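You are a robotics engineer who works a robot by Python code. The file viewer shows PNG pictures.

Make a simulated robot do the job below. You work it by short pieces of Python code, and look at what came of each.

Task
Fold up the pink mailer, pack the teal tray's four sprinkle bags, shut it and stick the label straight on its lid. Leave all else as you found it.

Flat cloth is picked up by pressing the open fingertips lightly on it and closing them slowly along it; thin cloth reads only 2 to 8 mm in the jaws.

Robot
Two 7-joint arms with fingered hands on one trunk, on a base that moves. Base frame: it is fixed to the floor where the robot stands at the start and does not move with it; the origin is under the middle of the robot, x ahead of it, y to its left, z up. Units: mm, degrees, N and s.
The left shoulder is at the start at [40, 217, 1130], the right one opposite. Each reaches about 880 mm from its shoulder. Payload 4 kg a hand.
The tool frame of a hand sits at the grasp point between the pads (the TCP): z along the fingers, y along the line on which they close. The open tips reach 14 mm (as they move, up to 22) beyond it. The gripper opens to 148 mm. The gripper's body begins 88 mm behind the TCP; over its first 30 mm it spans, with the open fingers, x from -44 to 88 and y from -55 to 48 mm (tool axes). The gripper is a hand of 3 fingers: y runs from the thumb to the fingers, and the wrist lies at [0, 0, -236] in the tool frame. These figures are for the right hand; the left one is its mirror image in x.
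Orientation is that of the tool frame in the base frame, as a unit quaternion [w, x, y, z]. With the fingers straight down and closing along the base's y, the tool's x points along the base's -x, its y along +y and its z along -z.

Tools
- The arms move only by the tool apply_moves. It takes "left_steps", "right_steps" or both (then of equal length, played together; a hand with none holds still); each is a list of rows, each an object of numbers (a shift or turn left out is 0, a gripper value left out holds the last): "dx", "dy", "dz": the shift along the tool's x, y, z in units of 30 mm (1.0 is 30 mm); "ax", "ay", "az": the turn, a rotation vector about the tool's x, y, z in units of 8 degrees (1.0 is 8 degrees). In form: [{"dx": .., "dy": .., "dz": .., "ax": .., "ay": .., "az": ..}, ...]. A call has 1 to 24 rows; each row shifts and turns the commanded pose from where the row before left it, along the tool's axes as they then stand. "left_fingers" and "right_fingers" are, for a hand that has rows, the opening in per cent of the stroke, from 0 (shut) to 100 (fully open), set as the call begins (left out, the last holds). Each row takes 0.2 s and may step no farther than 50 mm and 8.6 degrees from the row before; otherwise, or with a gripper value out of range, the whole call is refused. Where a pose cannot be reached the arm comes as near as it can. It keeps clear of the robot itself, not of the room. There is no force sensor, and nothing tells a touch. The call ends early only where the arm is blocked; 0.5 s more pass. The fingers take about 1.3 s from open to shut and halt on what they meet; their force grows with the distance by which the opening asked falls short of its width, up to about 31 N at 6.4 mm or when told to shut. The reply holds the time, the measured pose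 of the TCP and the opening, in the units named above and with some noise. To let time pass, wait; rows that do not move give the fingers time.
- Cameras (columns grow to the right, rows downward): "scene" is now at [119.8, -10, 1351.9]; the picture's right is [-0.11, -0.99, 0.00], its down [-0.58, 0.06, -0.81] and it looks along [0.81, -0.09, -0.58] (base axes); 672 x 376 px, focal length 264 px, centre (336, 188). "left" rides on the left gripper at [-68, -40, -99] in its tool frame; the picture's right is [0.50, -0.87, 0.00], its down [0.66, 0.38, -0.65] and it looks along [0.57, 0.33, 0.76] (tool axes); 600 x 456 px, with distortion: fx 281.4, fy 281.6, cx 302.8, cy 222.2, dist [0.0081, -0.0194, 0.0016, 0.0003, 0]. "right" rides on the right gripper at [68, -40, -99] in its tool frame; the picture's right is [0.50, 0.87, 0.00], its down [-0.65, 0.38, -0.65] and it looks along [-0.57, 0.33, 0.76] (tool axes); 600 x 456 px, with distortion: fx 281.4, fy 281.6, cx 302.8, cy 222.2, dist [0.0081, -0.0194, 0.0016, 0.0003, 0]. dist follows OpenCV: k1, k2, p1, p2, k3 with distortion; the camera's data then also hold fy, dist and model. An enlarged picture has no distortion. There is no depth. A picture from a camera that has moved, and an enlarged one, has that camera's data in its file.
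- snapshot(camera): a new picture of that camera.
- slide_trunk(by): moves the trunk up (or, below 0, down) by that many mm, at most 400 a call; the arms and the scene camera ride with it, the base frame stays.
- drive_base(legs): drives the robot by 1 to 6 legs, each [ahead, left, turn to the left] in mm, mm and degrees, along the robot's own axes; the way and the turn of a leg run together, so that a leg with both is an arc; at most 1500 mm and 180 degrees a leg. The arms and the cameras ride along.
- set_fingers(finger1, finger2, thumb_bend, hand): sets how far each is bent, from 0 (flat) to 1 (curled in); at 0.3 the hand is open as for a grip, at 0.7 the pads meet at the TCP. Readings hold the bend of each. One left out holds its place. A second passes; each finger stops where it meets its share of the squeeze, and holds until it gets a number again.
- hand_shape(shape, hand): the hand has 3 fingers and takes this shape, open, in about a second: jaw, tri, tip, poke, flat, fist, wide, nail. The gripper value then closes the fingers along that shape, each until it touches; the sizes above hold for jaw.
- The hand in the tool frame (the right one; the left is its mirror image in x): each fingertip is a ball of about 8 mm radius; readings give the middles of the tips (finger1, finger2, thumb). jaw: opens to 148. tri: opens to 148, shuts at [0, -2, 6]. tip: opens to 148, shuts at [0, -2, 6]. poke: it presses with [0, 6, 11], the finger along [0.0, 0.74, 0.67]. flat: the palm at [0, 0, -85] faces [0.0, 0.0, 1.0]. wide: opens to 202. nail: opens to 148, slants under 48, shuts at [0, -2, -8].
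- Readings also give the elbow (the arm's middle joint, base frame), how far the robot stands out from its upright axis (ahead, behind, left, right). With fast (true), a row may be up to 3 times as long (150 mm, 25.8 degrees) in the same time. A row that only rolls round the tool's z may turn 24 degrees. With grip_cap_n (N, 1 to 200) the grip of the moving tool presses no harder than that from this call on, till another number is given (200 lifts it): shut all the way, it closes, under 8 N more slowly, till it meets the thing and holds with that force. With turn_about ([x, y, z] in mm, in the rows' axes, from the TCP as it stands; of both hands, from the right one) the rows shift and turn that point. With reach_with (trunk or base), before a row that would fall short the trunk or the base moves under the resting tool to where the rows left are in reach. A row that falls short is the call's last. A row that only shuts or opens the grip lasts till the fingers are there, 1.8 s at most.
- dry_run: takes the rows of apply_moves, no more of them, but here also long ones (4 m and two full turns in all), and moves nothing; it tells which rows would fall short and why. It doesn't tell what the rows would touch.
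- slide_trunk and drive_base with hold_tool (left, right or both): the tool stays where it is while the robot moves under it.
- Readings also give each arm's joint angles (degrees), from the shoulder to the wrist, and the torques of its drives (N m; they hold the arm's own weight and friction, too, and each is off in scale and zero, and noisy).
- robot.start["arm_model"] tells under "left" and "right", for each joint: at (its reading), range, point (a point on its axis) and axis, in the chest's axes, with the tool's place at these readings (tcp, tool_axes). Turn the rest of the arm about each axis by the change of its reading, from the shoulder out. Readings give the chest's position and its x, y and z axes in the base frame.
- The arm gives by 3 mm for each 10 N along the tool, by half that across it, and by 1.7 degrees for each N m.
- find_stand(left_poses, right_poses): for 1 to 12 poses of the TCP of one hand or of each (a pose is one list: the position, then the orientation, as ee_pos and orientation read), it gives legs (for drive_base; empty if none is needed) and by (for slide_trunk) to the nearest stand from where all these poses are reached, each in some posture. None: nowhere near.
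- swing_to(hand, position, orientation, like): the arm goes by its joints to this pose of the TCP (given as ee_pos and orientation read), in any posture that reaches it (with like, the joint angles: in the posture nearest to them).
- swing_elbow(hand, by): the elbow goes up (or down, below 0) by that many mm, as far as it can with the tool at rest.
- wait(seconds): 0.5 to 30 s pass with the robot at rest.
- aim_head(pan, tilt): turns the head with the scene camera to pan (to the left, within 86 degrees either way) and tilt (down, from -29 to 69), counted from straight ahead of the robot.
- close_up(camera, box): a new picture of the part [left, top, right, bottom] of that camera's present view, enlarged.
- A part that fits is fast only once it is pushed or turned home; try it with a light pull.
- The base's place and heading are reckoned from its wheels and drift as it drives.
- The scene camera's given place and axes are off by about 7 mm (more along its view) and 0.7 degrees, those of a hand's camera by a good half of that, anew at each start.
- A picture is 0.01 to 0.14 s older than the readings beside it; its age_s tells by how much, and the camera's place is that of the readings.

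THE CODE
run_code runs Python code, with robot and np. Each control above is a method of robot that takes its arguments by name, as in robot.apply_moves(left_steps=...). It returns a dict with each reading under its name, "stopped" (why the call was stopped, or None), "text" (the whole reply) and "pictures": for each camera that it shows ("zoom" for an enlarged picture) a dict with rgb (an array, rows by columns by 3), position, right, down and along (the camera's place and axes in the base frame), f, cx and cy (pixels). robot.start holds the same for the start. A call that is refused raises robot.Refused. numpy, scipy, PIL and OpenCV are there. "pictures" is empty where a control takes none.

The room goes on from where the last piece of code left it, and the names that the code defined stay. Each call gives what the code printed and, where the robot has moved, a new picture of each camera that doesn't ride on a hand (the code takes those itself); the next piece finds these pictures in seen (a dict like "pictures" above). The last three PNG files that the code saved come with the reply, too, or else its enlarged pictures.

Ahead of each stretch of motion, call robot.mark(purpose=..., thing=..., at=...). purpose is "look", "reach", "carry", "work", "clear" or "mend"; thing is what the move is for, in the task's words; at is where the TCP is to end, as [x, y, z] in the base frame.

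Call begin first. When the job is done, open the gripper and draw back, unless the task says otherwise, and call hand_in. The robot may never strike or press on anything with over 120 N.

Request:
begin()

```text
The code runs in /workdir/runs/start0.
time_s: 0.0
left_ee_pos: [380.3, 245.6, 976.6]
left_orientation: [0.0, 0.001, 1.0, 0.0]
left_opening: 147.8
left_shape: jaw
left_bend: [0.3, 0.3, 0.3]
left_fingertips: [[-71.1, 40.7, 5.9], [70.5, 41.2, 7.0], [0.0, -82.9, 6.6]]
left_joint angles: [93.2, 54.7, -75.9, 127.6, -123.7, 127.5, -61.1]
left_joint torques: [14.41, 0.0, 4.99, -0.95, 0.0, -0.17, 0.03]
left_elbow: [273.6, 499.0, 1150.8]
right_ee_pos: [423.8, -154.6, 933.9]
right_orientation: [-0.001, 0.001, 1.0, 0.0]
right_opening: 147.8
right_shape: jaw
right_bend: [0.3, 0.3, 0.3]
right_fingertips: [[71.2, 40.9, 5.9], [-70.7, 41.0, 6.1], [-0.5, -81.9, 5.8]]
right_joint angles: [87.6, 38.3, -78.4, 118.7, -130.2, 124.0, 127.1]
right_joint torques: [17.39, -0.64, 7.09, -1.41, 0.22, -0.24, -0.08]
right_elbow: [346.0, -419.9, 1122.4]
trunk travel left (down, up): [-300.0, 206.0]
robot x, y, heading: [4.2, -1.5, 0.1]
stands out: [507.0, 276.0, 568.0, 488.0]
chest position: [5.3, 0.6, 1129.1]
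chest axes: [[1.0, 0.0, -0.0042], [0.0, 1.0, -0.0004], [0.0042, 0.0004, 1.0]]
head pan, tilt: [-6.4, 35.2]
at 0 s; pictures: scene
```

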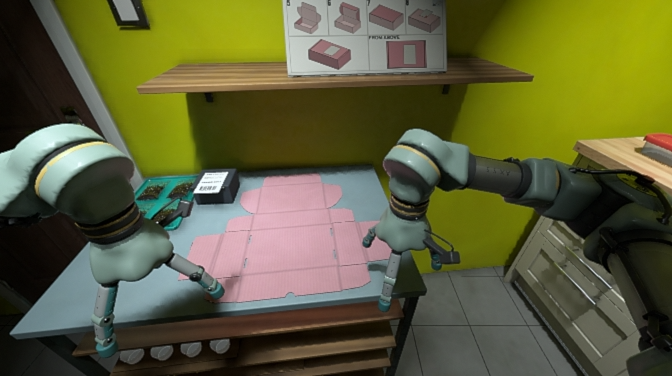

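```python
import json
print(robot.start.keys())
print(robot.start["arm_model"])
p=robot.start["pictures"]["scene"]
print({k:v for k,v in p.items() if k!='rgb'})
from PIL import Image
r=robot.close_up(camera="scene",box=[270,0,460,90])
Image.fromarray(r["pictures"]["zoom"]["rgb"]).save("a.png")
r=robot.close_up(camera="scene",box=[170,160,410,320])
Image.fromarray(r["pictures"]["zoom"]["rgb"]).save("b.png")
print({k:v for k,v in r["pictures"]["zoom"].items() if k!='rgb'}, r["pictures"]["zoom"]["rgb"].shape)
r=robot.close_up(camera="scene",box=[120,155,250,240])
Image.fromarray(r["pictures"]["zoom"]["rgb"]).save("c.png")
```

```text
dict_keys(['stopped', 'text', 'time_s', 'left_ee_pos', 'left_orientation', 'left_opening', 'left_shape', 'left_bend', 'left_fingertips', 'left_joint angles', 'left_joint torques', 'left_elbow', 'right_ee_pos', 'right_orientation', 'right_opening', 'right_shape', 'right_bend', 'right_fingertips', 'right_joint angles', 'right_joint torques', 'right_elbow', 'trunk travel left (down, up)', 'robot x, y, heading', 'stands out', 'chest position', 'chest axes', 'head pan, tilt', 'pictures', 'arm_model'])
{'left': {'at': [93.24, 54.71, -75.87, 127.59, -123.72, 127.48, -61.09], 'range': [[-66.0, 170.0], [-23.0, 147.0], [-147.0, 147.0], [2.0, 144.0], [-164.0, 164.0], [-164.0, 164.0], [-172.0, 172.0]], 'point': [[35.2, 145.9, 1.0], [35.2, 216.1, 1.1], [98.4, 305.5, 4.9], [269.1, 497.4, 22.8], [320.4, 422.8, 47.6], [370.0, 244.9, 87.1], [370.5, 244.8, 32.1]], 'axis': [[0.0, -1.0, -0.0004], [-0.0607, -0.0004, 0.9982], [-0.5766, -0.8162, -0.0354], [0.2578, -0.1406, -0.9559], [-0.2625, 0.9419, -0.2094], [0.4146, 0.7583, 0.503], [-0.0087, 0.001, 1.0]], 'slides': [False, False, False, False, False, False, False], 'tcp': [372.1, 244.6, -148.6], 'tool_axes': [[-1.0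, 0.0004, -0.0087], [0.0004, 1.0, -0.001], [0.0087, -0.001, -1.0]]}, 'right': {'at': [87.63, 38.33, -78.38, 118.66, -130.17, 124.01, 127.1], 'range': [[-66.0, 170.0], [-23.0, 147.0], [-147.0, 147.0], [2.0, 144.0], [-164.0, 164.0], [-164.0, 164.0], [-172.0, 172.0]], 'point': [[35.2, -146.9, 0.9], [35.2, -217.0, 0.9], [121.1, -285.0, -2.3], [340.0, -420.4, -4.5], [384.1, -339.3, 12.5], [414.9, -155.8, 44.9], [415.3, -155.8, -10.1]], 'axis': [[0.0, -1.0, -0.0004], [-0.0372, 0.0004, -0.9993], [0.784, -0.6201, -0.0294], [-0.0884, -0.1584, 0.9834], [0.1633, 0.9716, 0.1712], [-0.5191, 0.6907, -0.5034], [0.0072, 0.0008, -1.0]], 'slides': [False, False, False, False, False, False, False], 'tcp': [416.6, -155.6, -190.8], 'tool_axes': [[-1.0, -0.0005, -0.0072], [-0.0005, 1.0, 0.0007], [0.0072, 0.0008, -1.0]]}}
{'position': array([ 119.8,  -10. , 1351.9]), 'right': array([-1.119e-01, -9.937e-01,  9.000e-04]), 'down': array([-0.5762,  0.0641, -0.8148]), 'along': array([ 0.8096, -0.0917, -0.5798]), 'f': 264.0, 'cx': 336.0, 'cy': 188.0, 'age_s': 0.021}
{'position': array([ 119.8,  -10. , 1351.9]), 'right': array([-1.119e-01, -9.937e-01,  9.000e-04]), 'down': array([-0.5762,  0.0641, -0.8148]), 'along': array([ 0.8096, -0.0917, -0.5798]), 'f': 620.4, 'cx': 444.1, 'cy': 65.8, 'age_s': 0.021} (376, 672, 3)
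at 0 s; pictures: a.png, b.png, c.png
```

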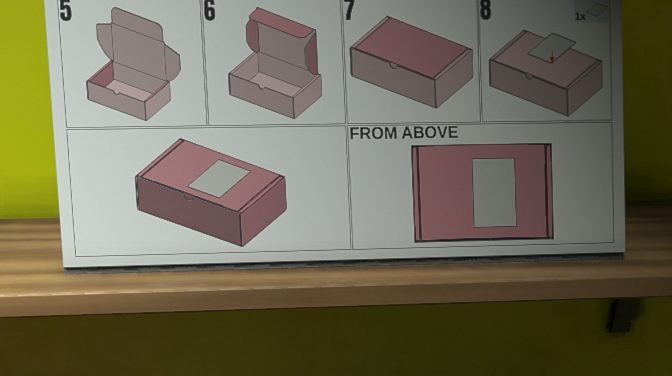

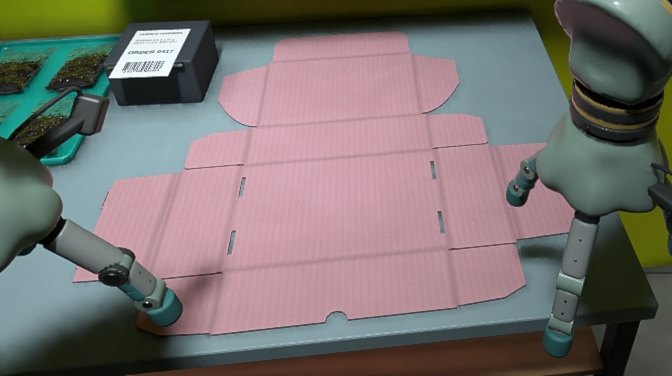

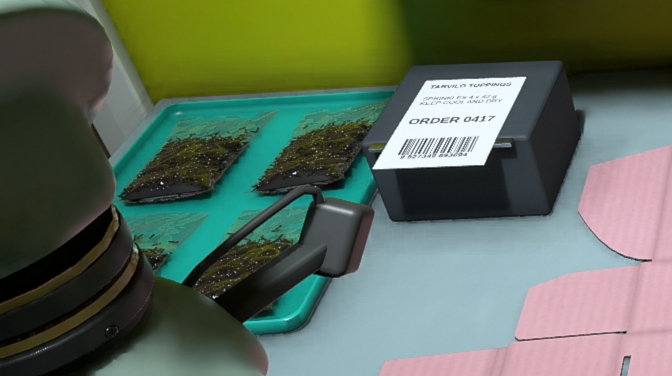

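```python
def save(p,name,scale=1):
    im=Image.fromarray(p["rgb"])
    if scale!=1: im=im.resize((int(im.width*scale),int(im.height*scale)),Image.LANCZOS)
    im.save(name)
P0=robot.start["pictures"]["scene"]
L0=robot.snapshot(camera="left")["pictures"]["left"]
R0=robot.snapshot(camera="right")["pictures"]["right"]
Z0=[robot.close_up(camera="scene",box=b)["pictures"]["zoom"] for b in ([170,160,290,230],[280,160,400,230],[170,220,290,310],[280,220,400,310])]
robot.mark(purpose="look",thing="instruction card",at=[380,245,976])
r=robot.aim_head(pan=-10,tilt=5)
print(r["text"])
z=robot.close_up(camera="scene",box=[240,30,440,240])
save(z["pictures"]["zoom"],"a.png",1.5)
save(L0,"b.png",1.5);save(R0,"c.png",1.5)
```

```text
time_s: 1.4
left_ee_pos: [380.4, 245.1, 976.3]
left_orientation: [0.0, 0.001, 1.0, 0.0]
left_opening: 147.8
left_shape: jaw
left_bend: [0.3, 0.3, 0.3]
left_fingertips: [[-71.1, 40.7, 5.9], [70.5, 41.2, 7.0], [0.0, -82.9, 6.6]]
left_joint angles: [93.2, 54.6, -75.9, 127.6, -123.7, 127.5, -61.0]
left_joint torques: [14.46, 0.05, 4.97, -1.02, -0.02, -0.2, 0.05]
left_elbow: [273.6, 499.0, 1150.8]
right_ee_pos: [425.1, -155.5, 933.3]
right_orientation: [-0.001, 0.001, 1.0, 0.0]
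right_opening: 147.8
right_shape: jaw
right_bend: [0.3, 0.3, 0.3]
right_fingertips: [[71.2, 40.9, 5.9], [-70.7, 41.0, 6.1], [-0.5, -81.9, 5.8]]
right_joint angles: [87.6, 38.4, -78.4, 118.6, -130.1, 124.0, 127.0]
right_joint torques: [16.78, -0.76, 7.13, -1.26, 0.11, -0.3, -0.08]
right_elbow: [346.0, -419.9, 1122.4]
trunk travel left (down, up): [-300.0, 206.0]
robot x, y, heading: [4.2, -1.5, 0.1]
stands out: [507.0, 276.0, 567.0, 488.0]
chest position: [5.3, 0.6, 1129.1]
chest axes: [[1.0, 0.0, -0.0042], [0.0, 1.0, -0.0004], [0.0042, 0.0004, 1.0]]
head pan, tilt: [-9.9, 5.0]
at 1 s; pictures: scene, a.png, b.png, c.png
```

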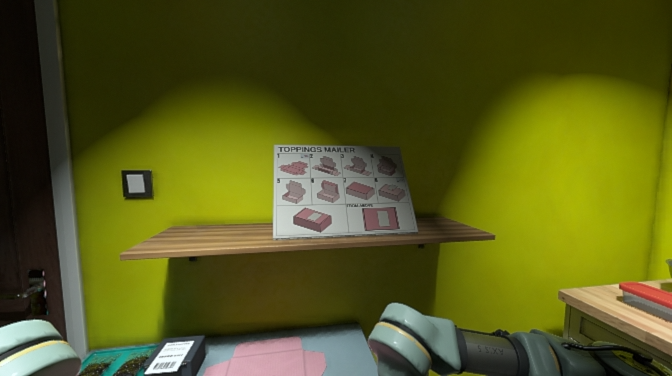

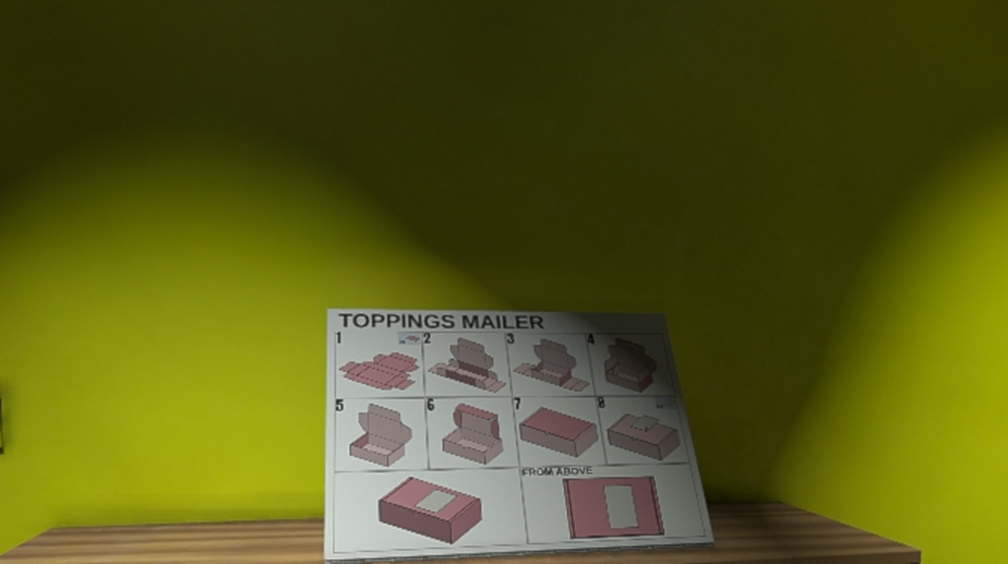

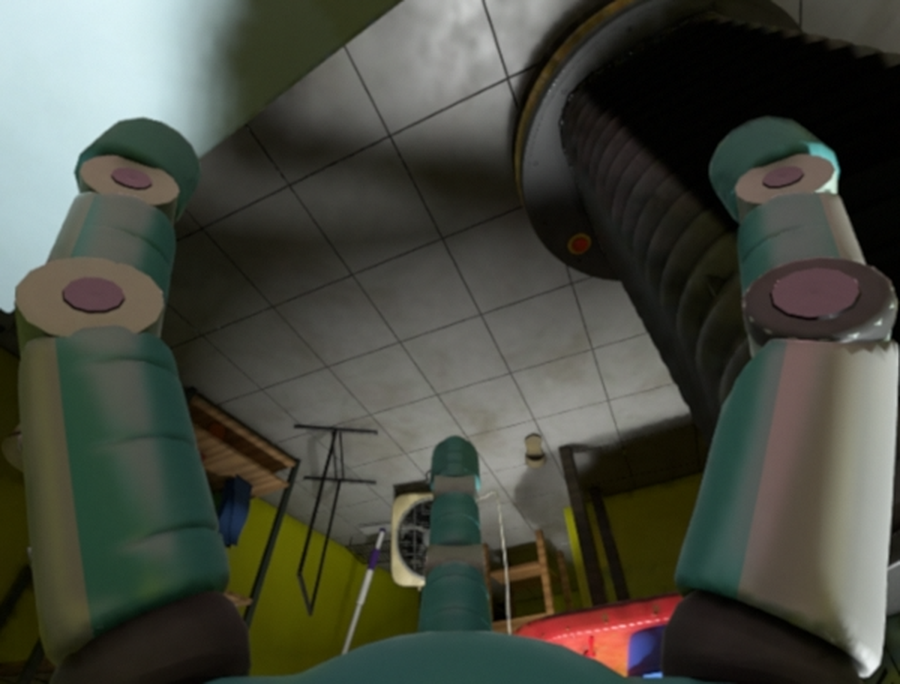

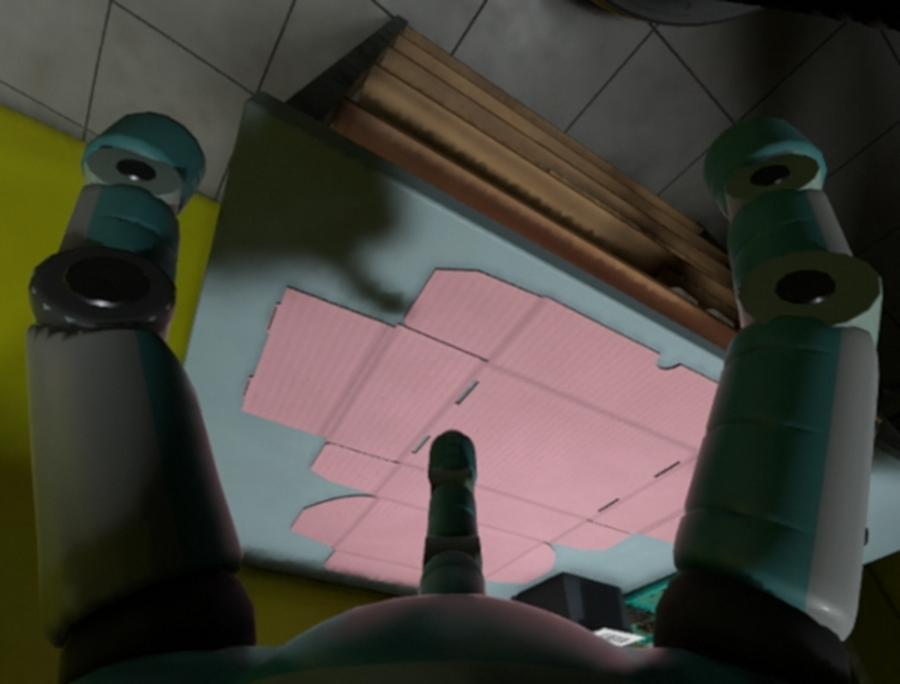

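```python
z=robot.close_up(camera="scene",box=[272,146,346,184]);save(z["pictures"]["zoom"],"a.png",1.6)
z=robot.close_up(camera="scene",box=[338,146,412,184]);save(z["pictures"]["zoom"],"b.png",1.6)
z=robot.close_up(camera="scene",box=[272,172,420,238]);save(z["pictures"]["zoom"],"c.png",1.6)
```

```text
at 1 s; pictures: a.png, b.png, c.png
```

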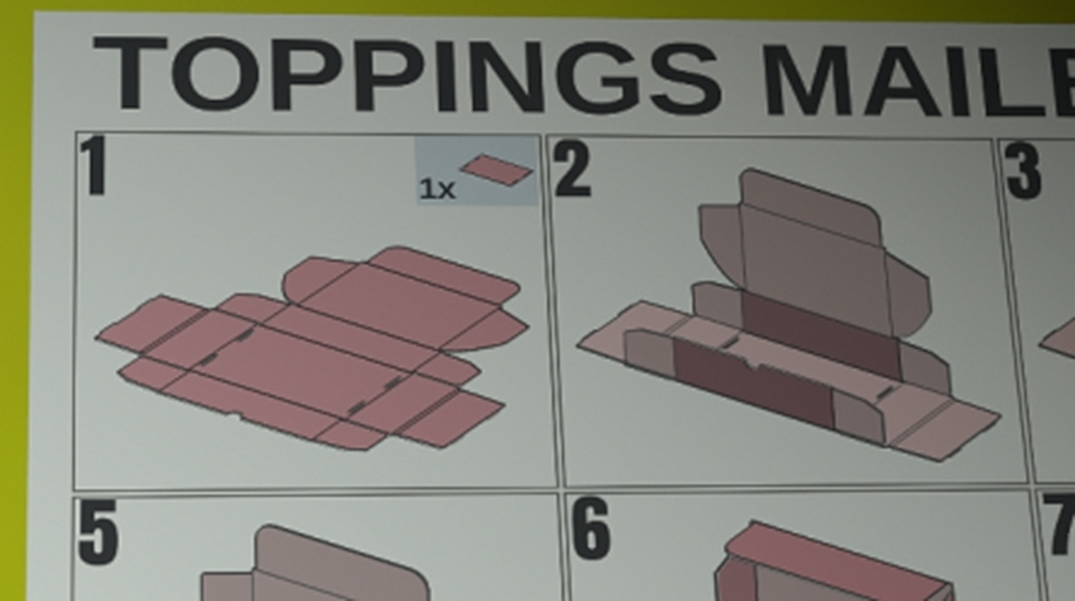

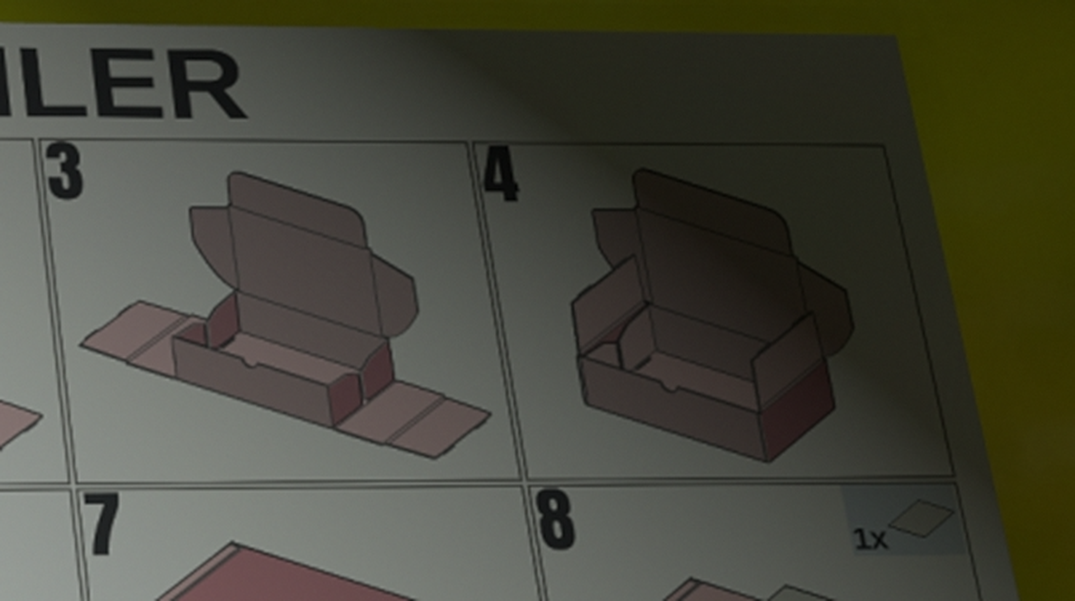

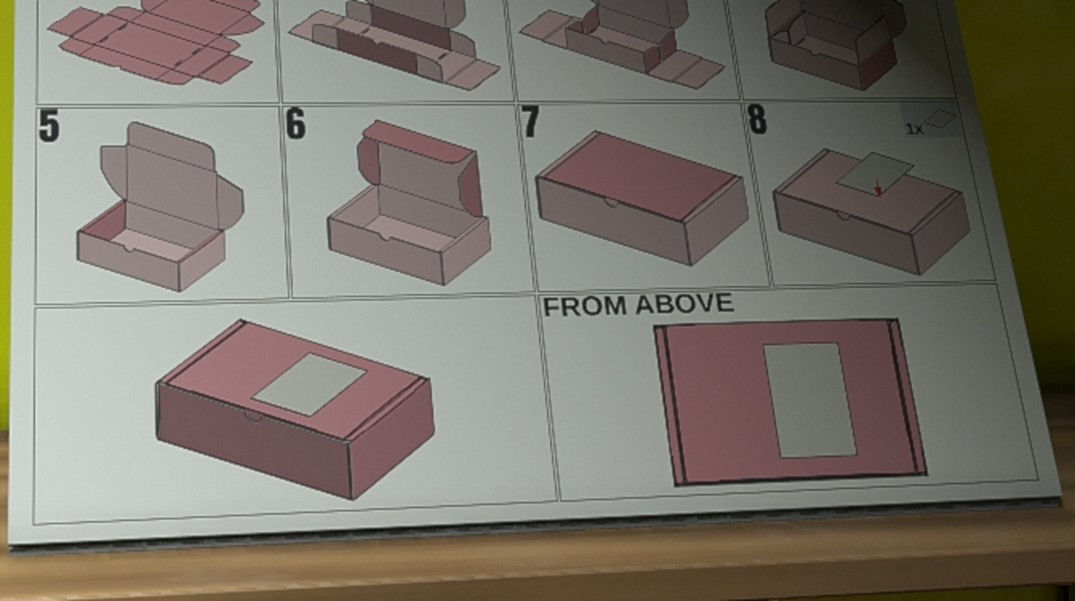

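```python
import cv2, pickle
from scipy.spatial.transform import Rotation as Rot
robot.mark(purpose="look",thing="pink mailer",at=[380,245,976])
r=robot.aim_head(pan=0,tilt=48)
P1=r["pictures"]["scene"]
print({k:v for k,v in P1.items() if k!='rgb'})
print({k:v for k,v in R0.items() if k!='rgb'})
def zoom(cam,box): return robot.close_up(camera=cam,box=list(box))["pictures"]["zoom"]
Z1=zoom("scene",[190,90,460,270])
save(Z1,"a.png",2)
RZ=zoom("right",[140,150,500,420]); save(RZ,"b.png",2)
print({k:v for k,v in RZ.items() if k!='rgb'})
```

```text
Traceback (most recent call last):
  File "code4", line 6, in <module>
    P1=r["pictures"]["scene"]
       ~~~~~~~~~~~~~^^^^^^^^^
KeyError: 'scene'
at 3 s; pictures: scene
```

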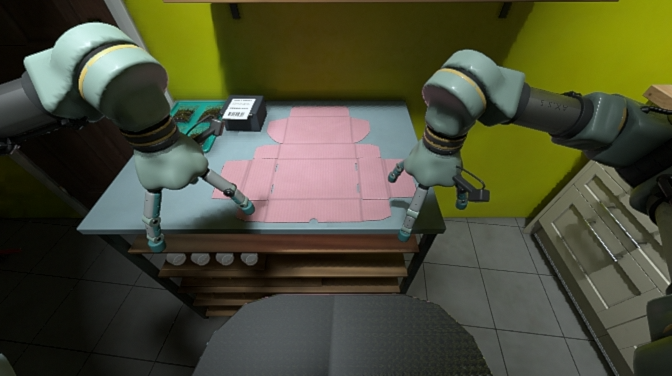

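```python
P1=seen["scene"]
print({k:v for k,v in P1.items() if k!='rgb'})
print({k:v for k,v in R0.items() if k!='rgb'})
def zoom(cam,box): return robot.close_up(camera=cam,box=list(box))["pictures"]["zoom"]
def snap(cam): return robot.snapshot(camera=cam)["pictures"][cam]
Z1=zoom("scene",[200,100,430,230])
save(Z1,"a.png",2)
RZ=zoom("right",[140,150,500,420]); save(RZ,"b.png",2)
print({k:v for k,v in RZ.items() if k!='rgb'},RZ["rgb"].shape)
print({k:v for k,v in Z1.items() if k!='rgb'},Z1["rgb"].shape)
```

```text
{'position': array([1.0990e+02, 7.0000e-01, 1.3319e+03]), 'right': array([ 1.4e-03, -1.0e+00,  4.0e-04]), 'down': array([-0.7461, -0.0013, -0.6658]), 'along': array([ 6.658e-01,  6.000e-04, -7.461e-01]), 'f': 264.0, 'cx': 336.0, 'cy': 188.0, 'age_s': 0.037}
{'position': array([ 355.4, -195.7, 1032.6]), 'right': array([-5.010e-01,  8.655e-01,  8.000e-04]), 'down': array([0.6554, 0.3787, 0.6535]), 'along': array([ 0.5653,  0.3279, -0.757 ]), 'f': 281.4, 'cx': 302.8, 'cy': 222.2, 'fy': 281.6, 'dist': array([ 0.0081, -0.0194,  0.0016,  0.0003,  0.    ]), 'model': 'radial', 'age_s': 0.035}
{'position': array([ 355.5, -196.2, 1032.5]), 'right': array([-0.5011,  0.8655,  0.001 ]), 'down': array([0.656 , 0.379 , 0.6526]), 'along': array([ 0.5644,  0.3276, -0.7577]), 'f': 465.7, 'cx': 270.9, 'cy': 122.0, 'age_s': 0.05} (453, 600, 3)
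{'position': array([1.0990e+02, 7.0000e-01, 1.3319e+03]), 'right': array([ 1.4e-03, -1.0e+00,  4.0e-04]), 'down': array([-0.7461, -0.0013, -0.6658]), 'along': array([ 6.658e-01,  6.000e-04, -7.461e-01]), 'f': 763.6, 'cx': 396.7, 'cy': 254.5, 'age_s': 0.037} (376, 672, 3)
at 3 s; pictures: a.png, b.png
```

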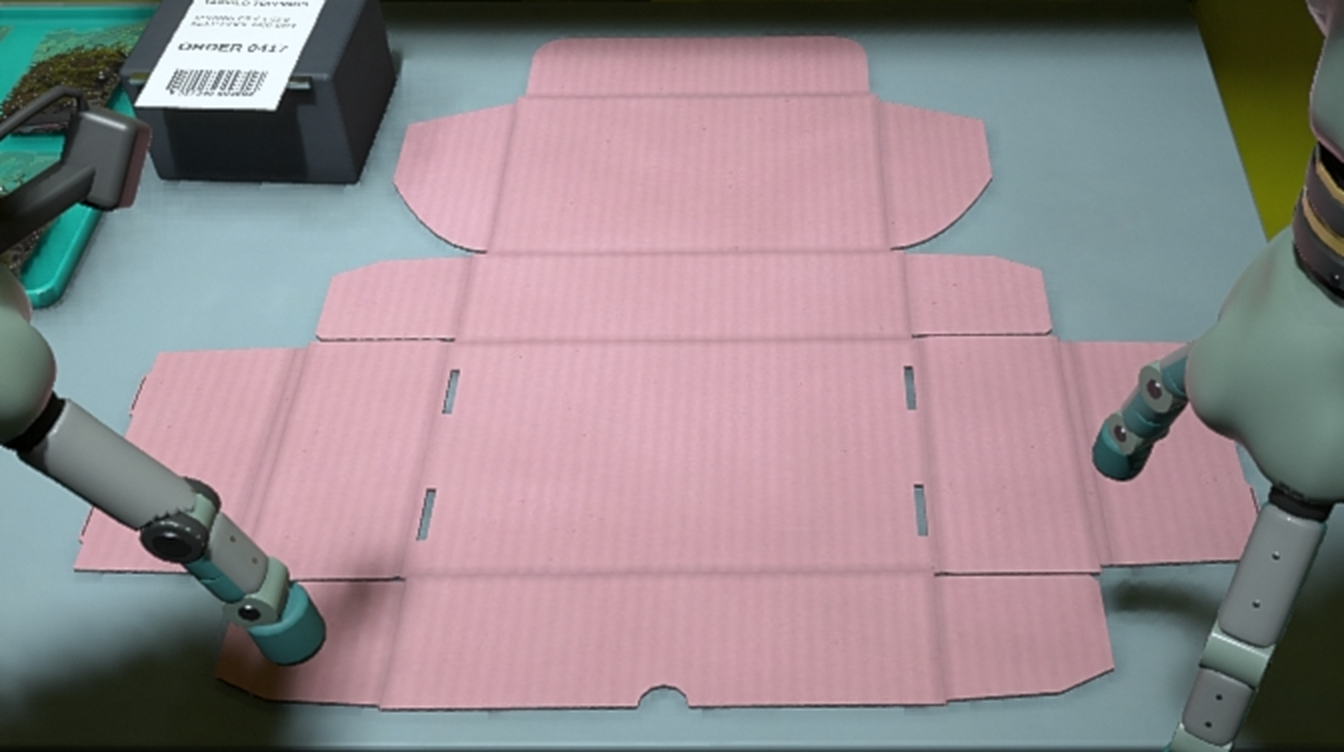

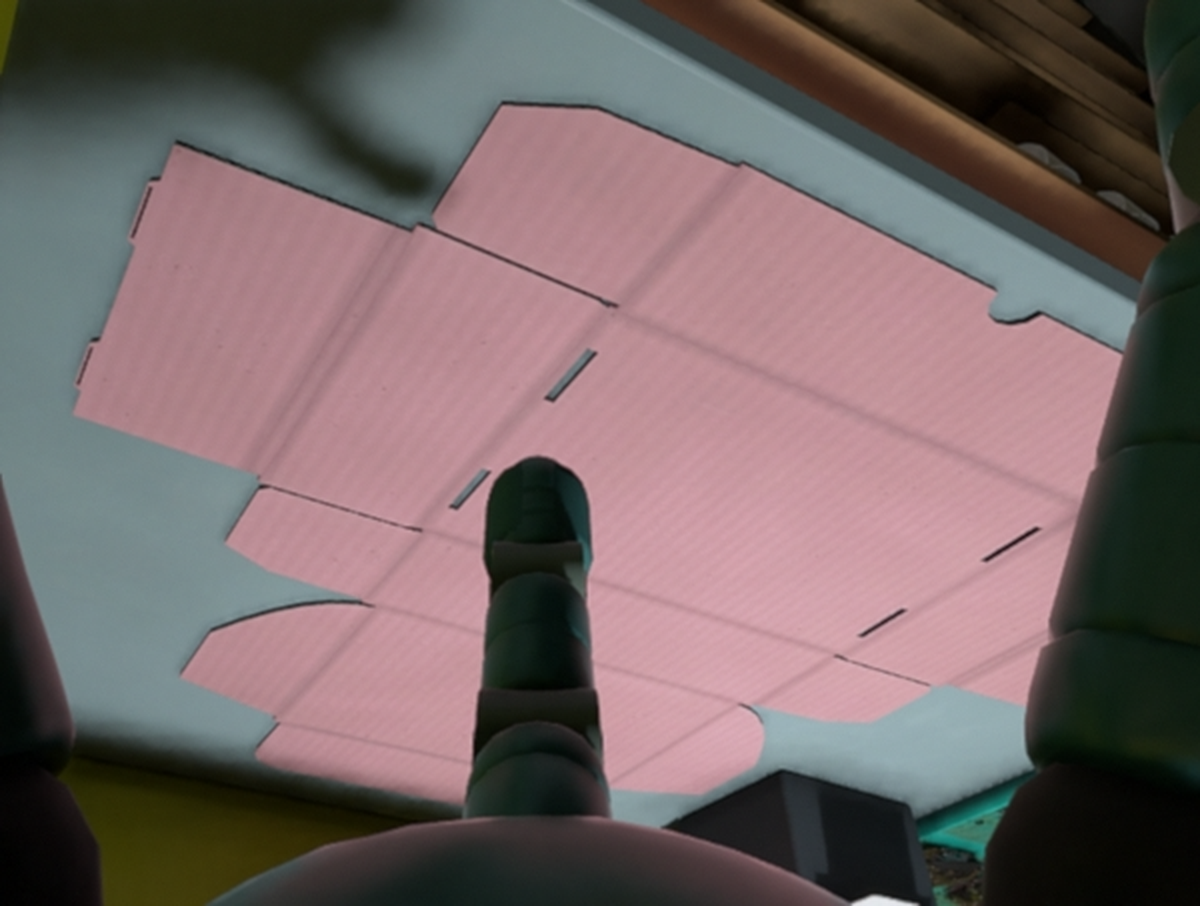

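```python
def ray(p,u,v):
    f=p["f"];fy=p.get("fy",f)
    x=(u-p["cx"])/f;y=(v-p["cy"])/fy
    if "dist" in p and p["dist"] is not None:
        K=np.array([[f,0,p["cx"]],[0,fy,p["cy"]],[0,0,1.]])
        x,y=cv2.undistortPoints(np.array([[[u,v]]],float),K,np.array(p["dist"],float))[0,0]
    d=np.array(p["along"])+x*np.array(p["right"])+y*np.array(p["down"])
    return np.array(p["position"],float),d/np.linalg.norm(d)
def tri(*rays):
    A=np.zeros((3,3));b=np.zeros(3)
    for o,d in rays:
        M=np.eye(3)-np.outer(d,d);A+=M;b+=M@o
    X=np.linalg.solve(A,b)
    return X,[float(np.linalg.norm(np.cross(X-o,d))) for o,d in rays]
def onz(p,u,v,z):
    o,d=ray(p,u,v);return o+d*(z-o[2])/d[2]
def proj(p,X):
    X=np.atleast_2d(np.array(X,float))-np.array(p["position"])
    c=np.stack([X@np.array(p["right"]),X@np.array(p["down"]),X@np.array(p["along"])],1)
    x=c[:,0]/c[:,2];y=c[:,1]/c[:,2]
    if "dist" in p:
        k1,k2,p1,p2,k3=p["dist"];r2=x*x+y*y;s=1+k1*r2+k2*r2*r2
        x,y=x*s+2*p1*x*y+p2*(r2+2*x*x),y*s+p1*(r2+2*y*y)+2*p2*x*y
    return np.stack([x*p["f"]+p["cx"],y*p.get("fy",p["f"])+p["cy"]],1)
np.set_printoptions(precision=1,suppress=True,linewidth=150)
pairs={"RF ear corner":((1113,669),(502,103)),"RF ear ch":((1061,692),(599,107)),"RF wall corner":((946,703),(741,164)),"RF base":((935,574),(617,306)),
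"RB base":((912,336),(421,530)),"slotRF f":((923,535),(592,351)),"slotRF b":((918,486),(550,400)),"slotRB f":((911,408),(486,471)),"slotRB b":((908,367),(454,508)),
"slotLF f":((421,540),(1038,529)),"slotLF b":((431,489),(985,560)),"slotLB f":((447,413),(904,610)),"slotLB b":((455,370),(862,636)),"LB base":((455,340),(835,656)),"R dust":((983,121),(181,674)),"R dust2":((991,178),(210,632)),"notchR":((689,706),(996,290)),"notchL":((638,707),(1041,313))}
for k,(a,b) in pairs.items():
    X,e=tri(ray(Z1,a[0]/2-.25,a[1]/2-.25),ray(RZ,b[0]/2-.25,b[1]/2-.25));print(k,X,np.array(e))
```

```text
RF ear corner [ 486.4 -133.9  806.1] [2.2 2.2]
RF ear ch [ 472.5 -110.2  808.9] [2.4 2.4]
RF wall corner [468.7 -62.3 807. ] [2. 2.]
RF base [538.1 -61.6 806. ] [2.1 2.1]
RB base [701.2 -59.3 802. ] [1.4 1.4]
slotRF f [561.  -57.4 806.3] [1.9 1.9]
slotRF b [591.9 -56.6 805.9] [1.7 1.7]
slotRB f [645.4 -55.9 804.4] [1.7 1.7]
slotRB b [674.7 -55.8 804.8] [1.5 1.5]
slotLF f [557.8 169.5 807.5] [1. 1.]
slotLF b [588.4 170.  807.2] [1.7 1.7]
slotLB f [639.5 170.4 807. ] [1.2 1.2]
slotLB b [669.7 171.1 807. ] [1.4 1.4]
LB base [693.4 174.7 806.3] [1.1 1.1]
R dust [ 897.5 -111.8  800. ] [1.1 1.1]
R dust2 [ 840.5 -112.2  800.6] [0.4 0.4]
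notchR [467.1  43.9 807. ] [1.9 1.9]
notchL [466.5  64.9 807.5] [1.7 1.7]
at 3 s; pictures: none, as the robot has not moved
```

```python
from PIL import ImageDraw
def rect(p,z,x0,x1,y0,y1,s=2.0,grid=50):
    # top view: x up, y left
    W=int((y1-y0)*s);H=int((x1-x0)*s)
    uu,vv=np.meshgrid(np.arange(W),np.arange(H))
    X=np.stack([x1-vv/s,y1-uu/s,np.full(uu.shape,z,float)],-1).reshape(-1,3)
    q=proj(p,X).astype(np.float32)
    im=cv2.remap(p["rgb"],q[:,0].reshape(H,W),q[:,1].reshape(H,W),cv2.INTER_CUBIC)
    im=Image.fromarray(im);d=ImageDraw.Draw(im)
    if grid:
        for x in range(int(np.ceil(x0/grid))*grid,int(x1)+1,grid):
            d.text((2,(x1-x)*s-5),str(x),fill=(255,255,0))
            for y in range(int(np.ceil(y0/grid))*grid,int(y1)+1,grid):
                u,v=(y1-y)*s,(x1-x)*s
                d.line([u-3,v,u+3,v],fill=(0,0,255));d.line([u,v-3,u,v+3],fill=(0,0,255))
        for y in range(int(np.ceil(y0/grid))*grid,int(y1)+1,grid):
            d.text(((y1-y)*s-8,2),str(y),fill=(255,255,0))
    return im
rect(Z1,806,420,1020,-280,380,2).save("a.png")
rect(RZ,806,420,1020,-280,380,2).save("b.png")
rect(P1,806,350,1150,-400,700,1.2,100).save("c.png")
```

```text
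at 3 s; pictures: a.png, b.png, c.png
```

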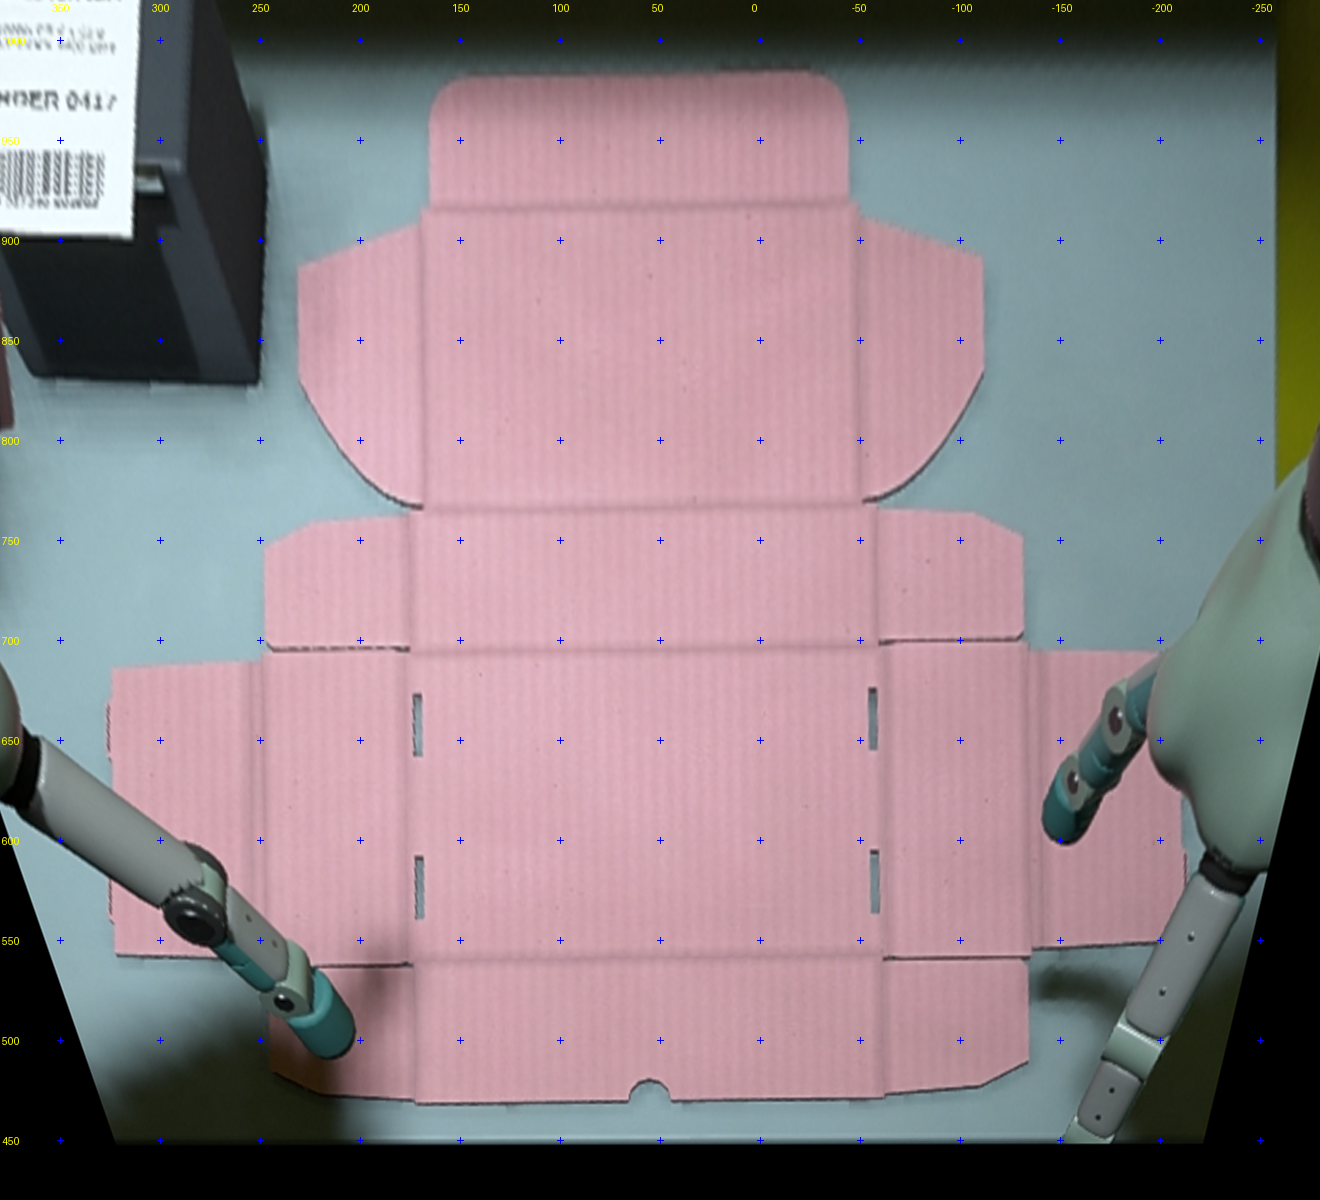

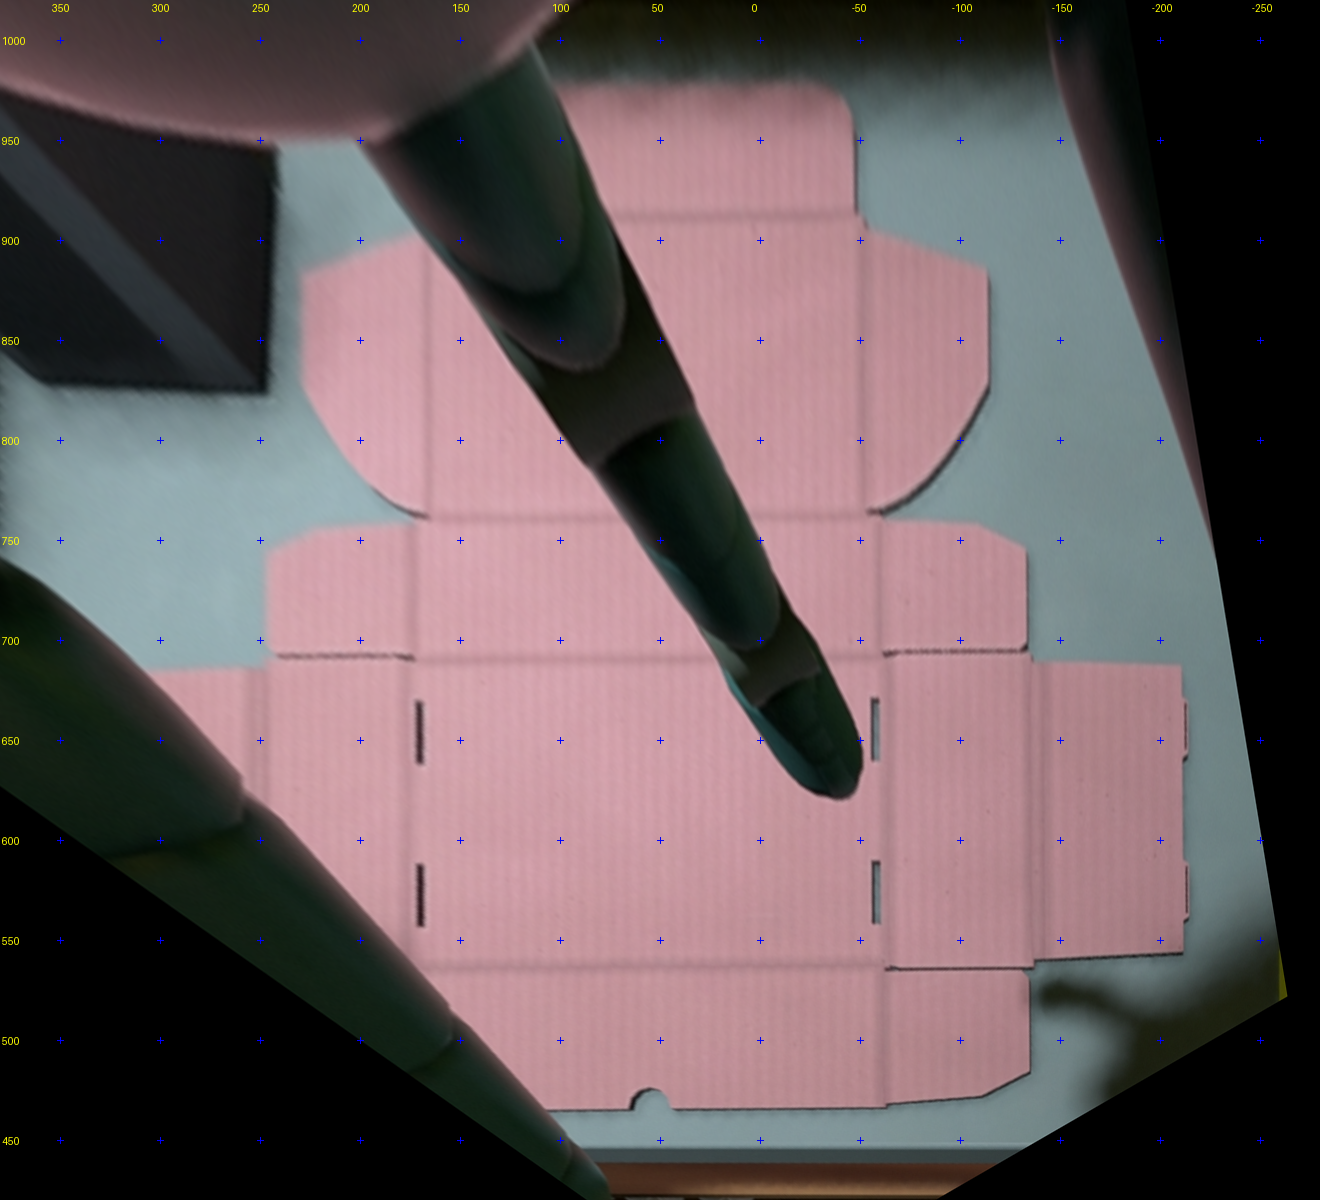

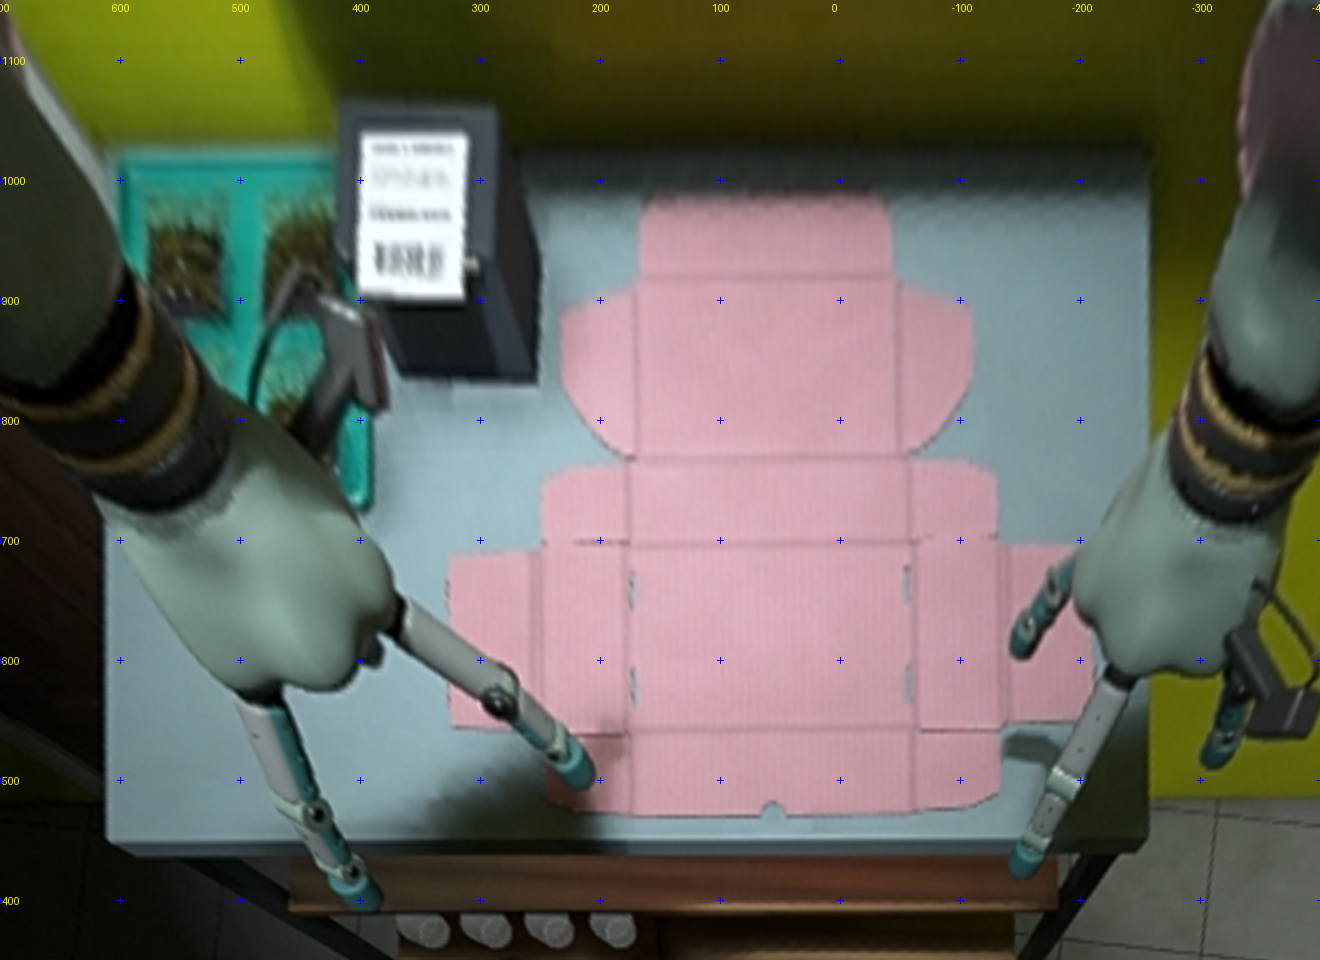

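```python
a=zoom("scene",[120,130,280,260]); save(a,"a.png",2)
b=zoom("scene",[370,120,510,250]); save(b,"b.png",2)
c=zoom("right",[160,175,270,285]); save(c,"c.png",2)
```

```text
at 3 s; pictures: a.png, b.png, c.png
```

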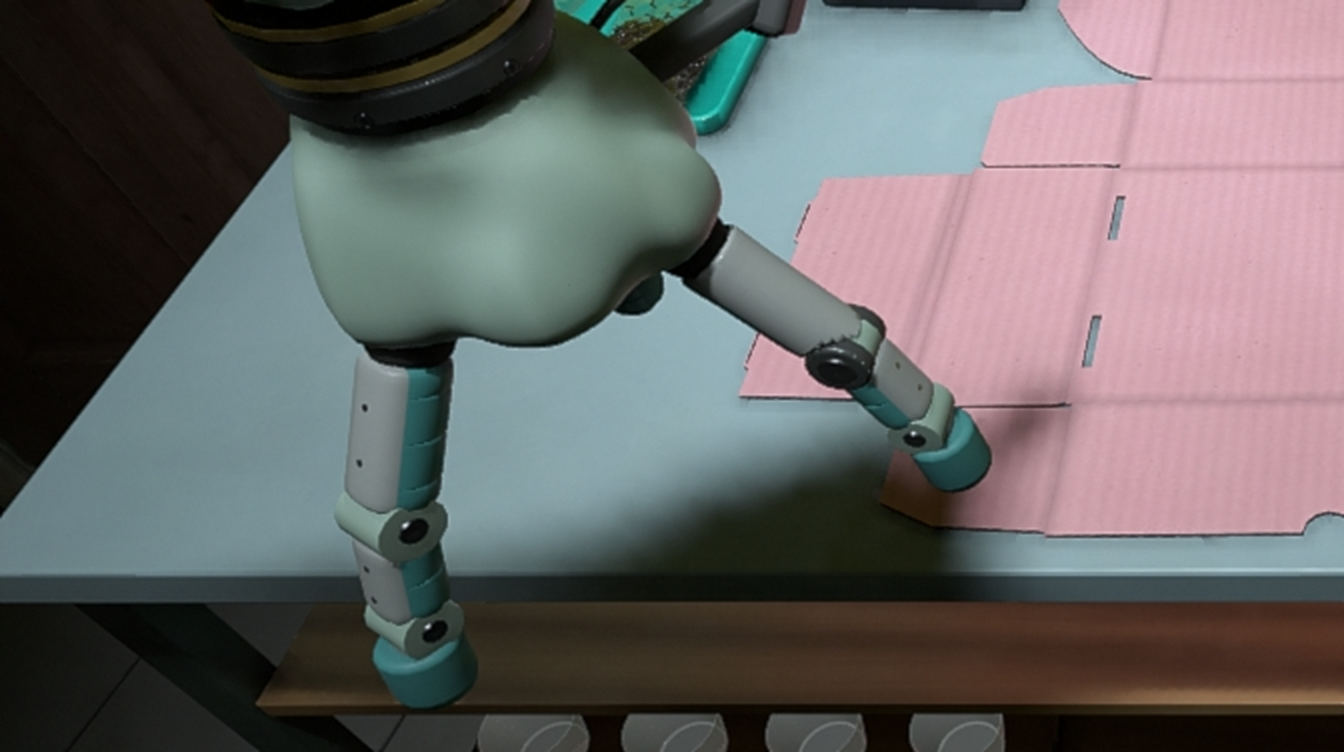

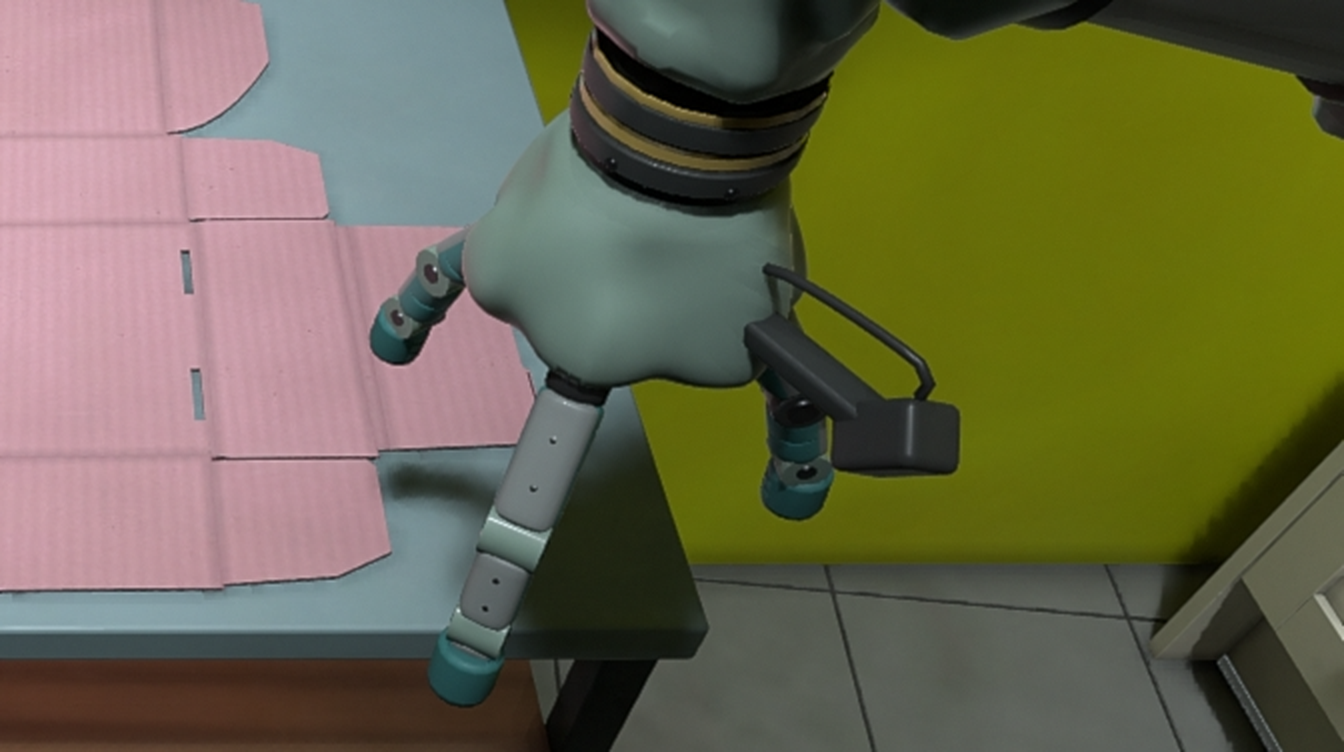

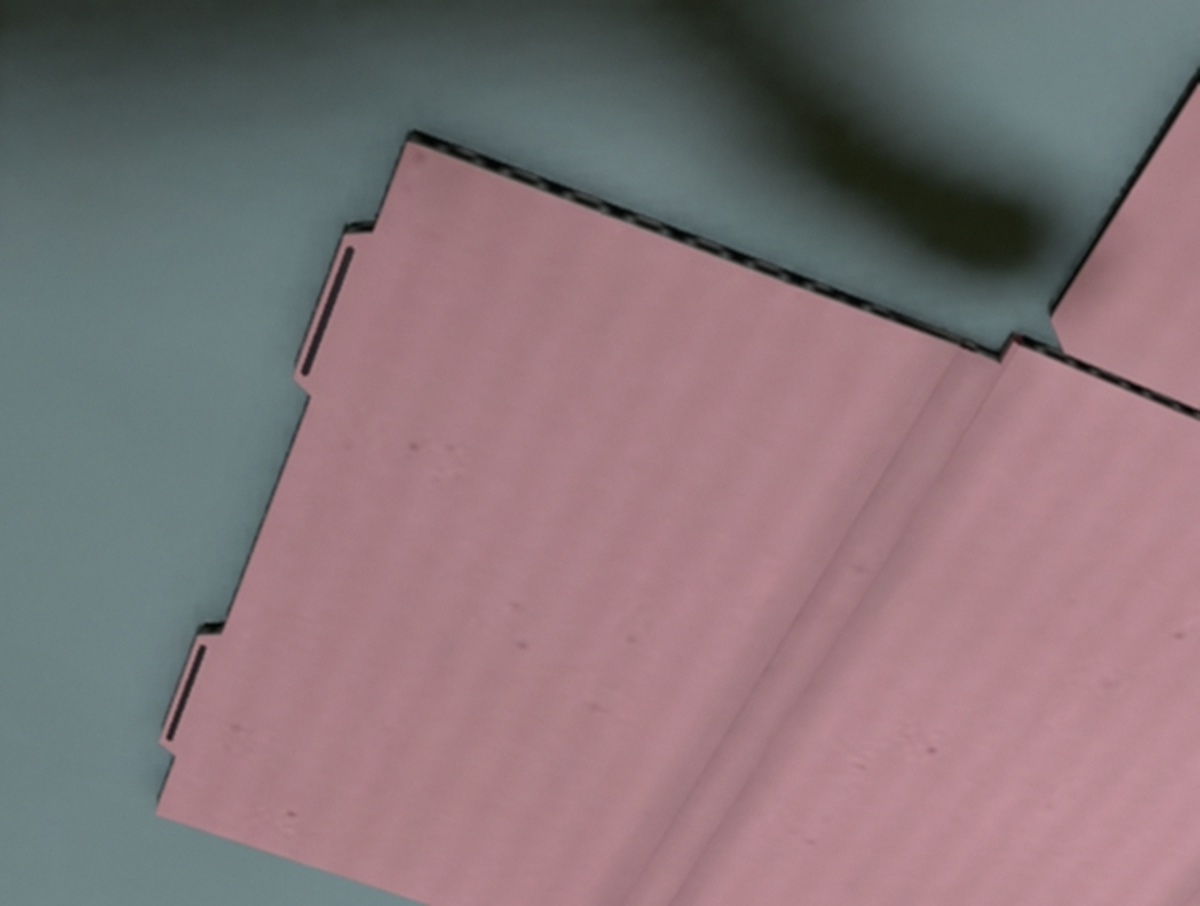

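```python
def Q2R(q): return Rot.from_quat([q[1],q[2],q[3],q[0]]).as_matrix()
def R2Q(R):
    q=Rot.from_matrix(R).as_quat();return [float(q[3]),float(q[0]),float(q[1]),float(q[2])]
def onplane(p,u,v,P,n):
    o,d=ray(p,u,v);return o+d*((np.array(P)-o)@n)/(d@n)
st=robot.snapshot(camera="left")
print(list(st.keys()))
pl=np.array([380.4,245.3,976.4]);Rl=Q2R([0,0.001,1,0])
for nm,uv,off in [("base",(700,250),0),("J2",(838,365),10),("J3",(914,438),8),("tipend",(965,478),0),("tipc",(952,455),0)]:
    X=onplane(a,uv[0]/2,uv[1]/2,pl-[off,0,0],np.array([1.,0,0]));print(nm,Rl.T@(X-pl))
# calibrate scene camera with fingertips
pr=np.array([424.5,-155.2,933.6]);Rr=Q2R([-0.001,0.001,1,0])
print(proj(a,[pl+Rl@np.array(t) for t in robot.start["left_fingertips"]])*2)
print(proj(b,[pr+Rr@np.array(t) for t in robot.start["right_fingertips"]])*2)
for nm,pic,pp,RR in (("L",L0,pl,Rl),("R",R0,pr,Rr)):
    print(proj(pic,[pp+RR@np.array(t) for t in robot.start[("left" if nm=="L" else "right")+"_fingertips"]])*1.5)
import inspect
print([m for m in dir(robot) if not m.startswith('_')])
```

```text
['stopped', 'text', 'taken', 'pictures']
base [ -0.1 -54.2 -84.2]
J2 [  9.8 -81.7 -51.7]
J3 [  7.8 -92.2 -18.1]
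tipend [ -0.2 -97.6  11.5]
tipc [ -0.2 -96.5   0.2]
[[584.1 290.5]
 [378.  682.4]
 [911.1 468.5]]
[[449.4 681.8]
 [386.1 344.1]
 [781.9 496.2]]
[[166.1 173.2]
 [451.5 453.8]
 [740.3 172. ]]
[[741.2 177.5]
 [454.8 455.9]
 [171.1 178.7]]
['Refused', 'start']
at 3 s; pictures: none, as the robot has not moved
```

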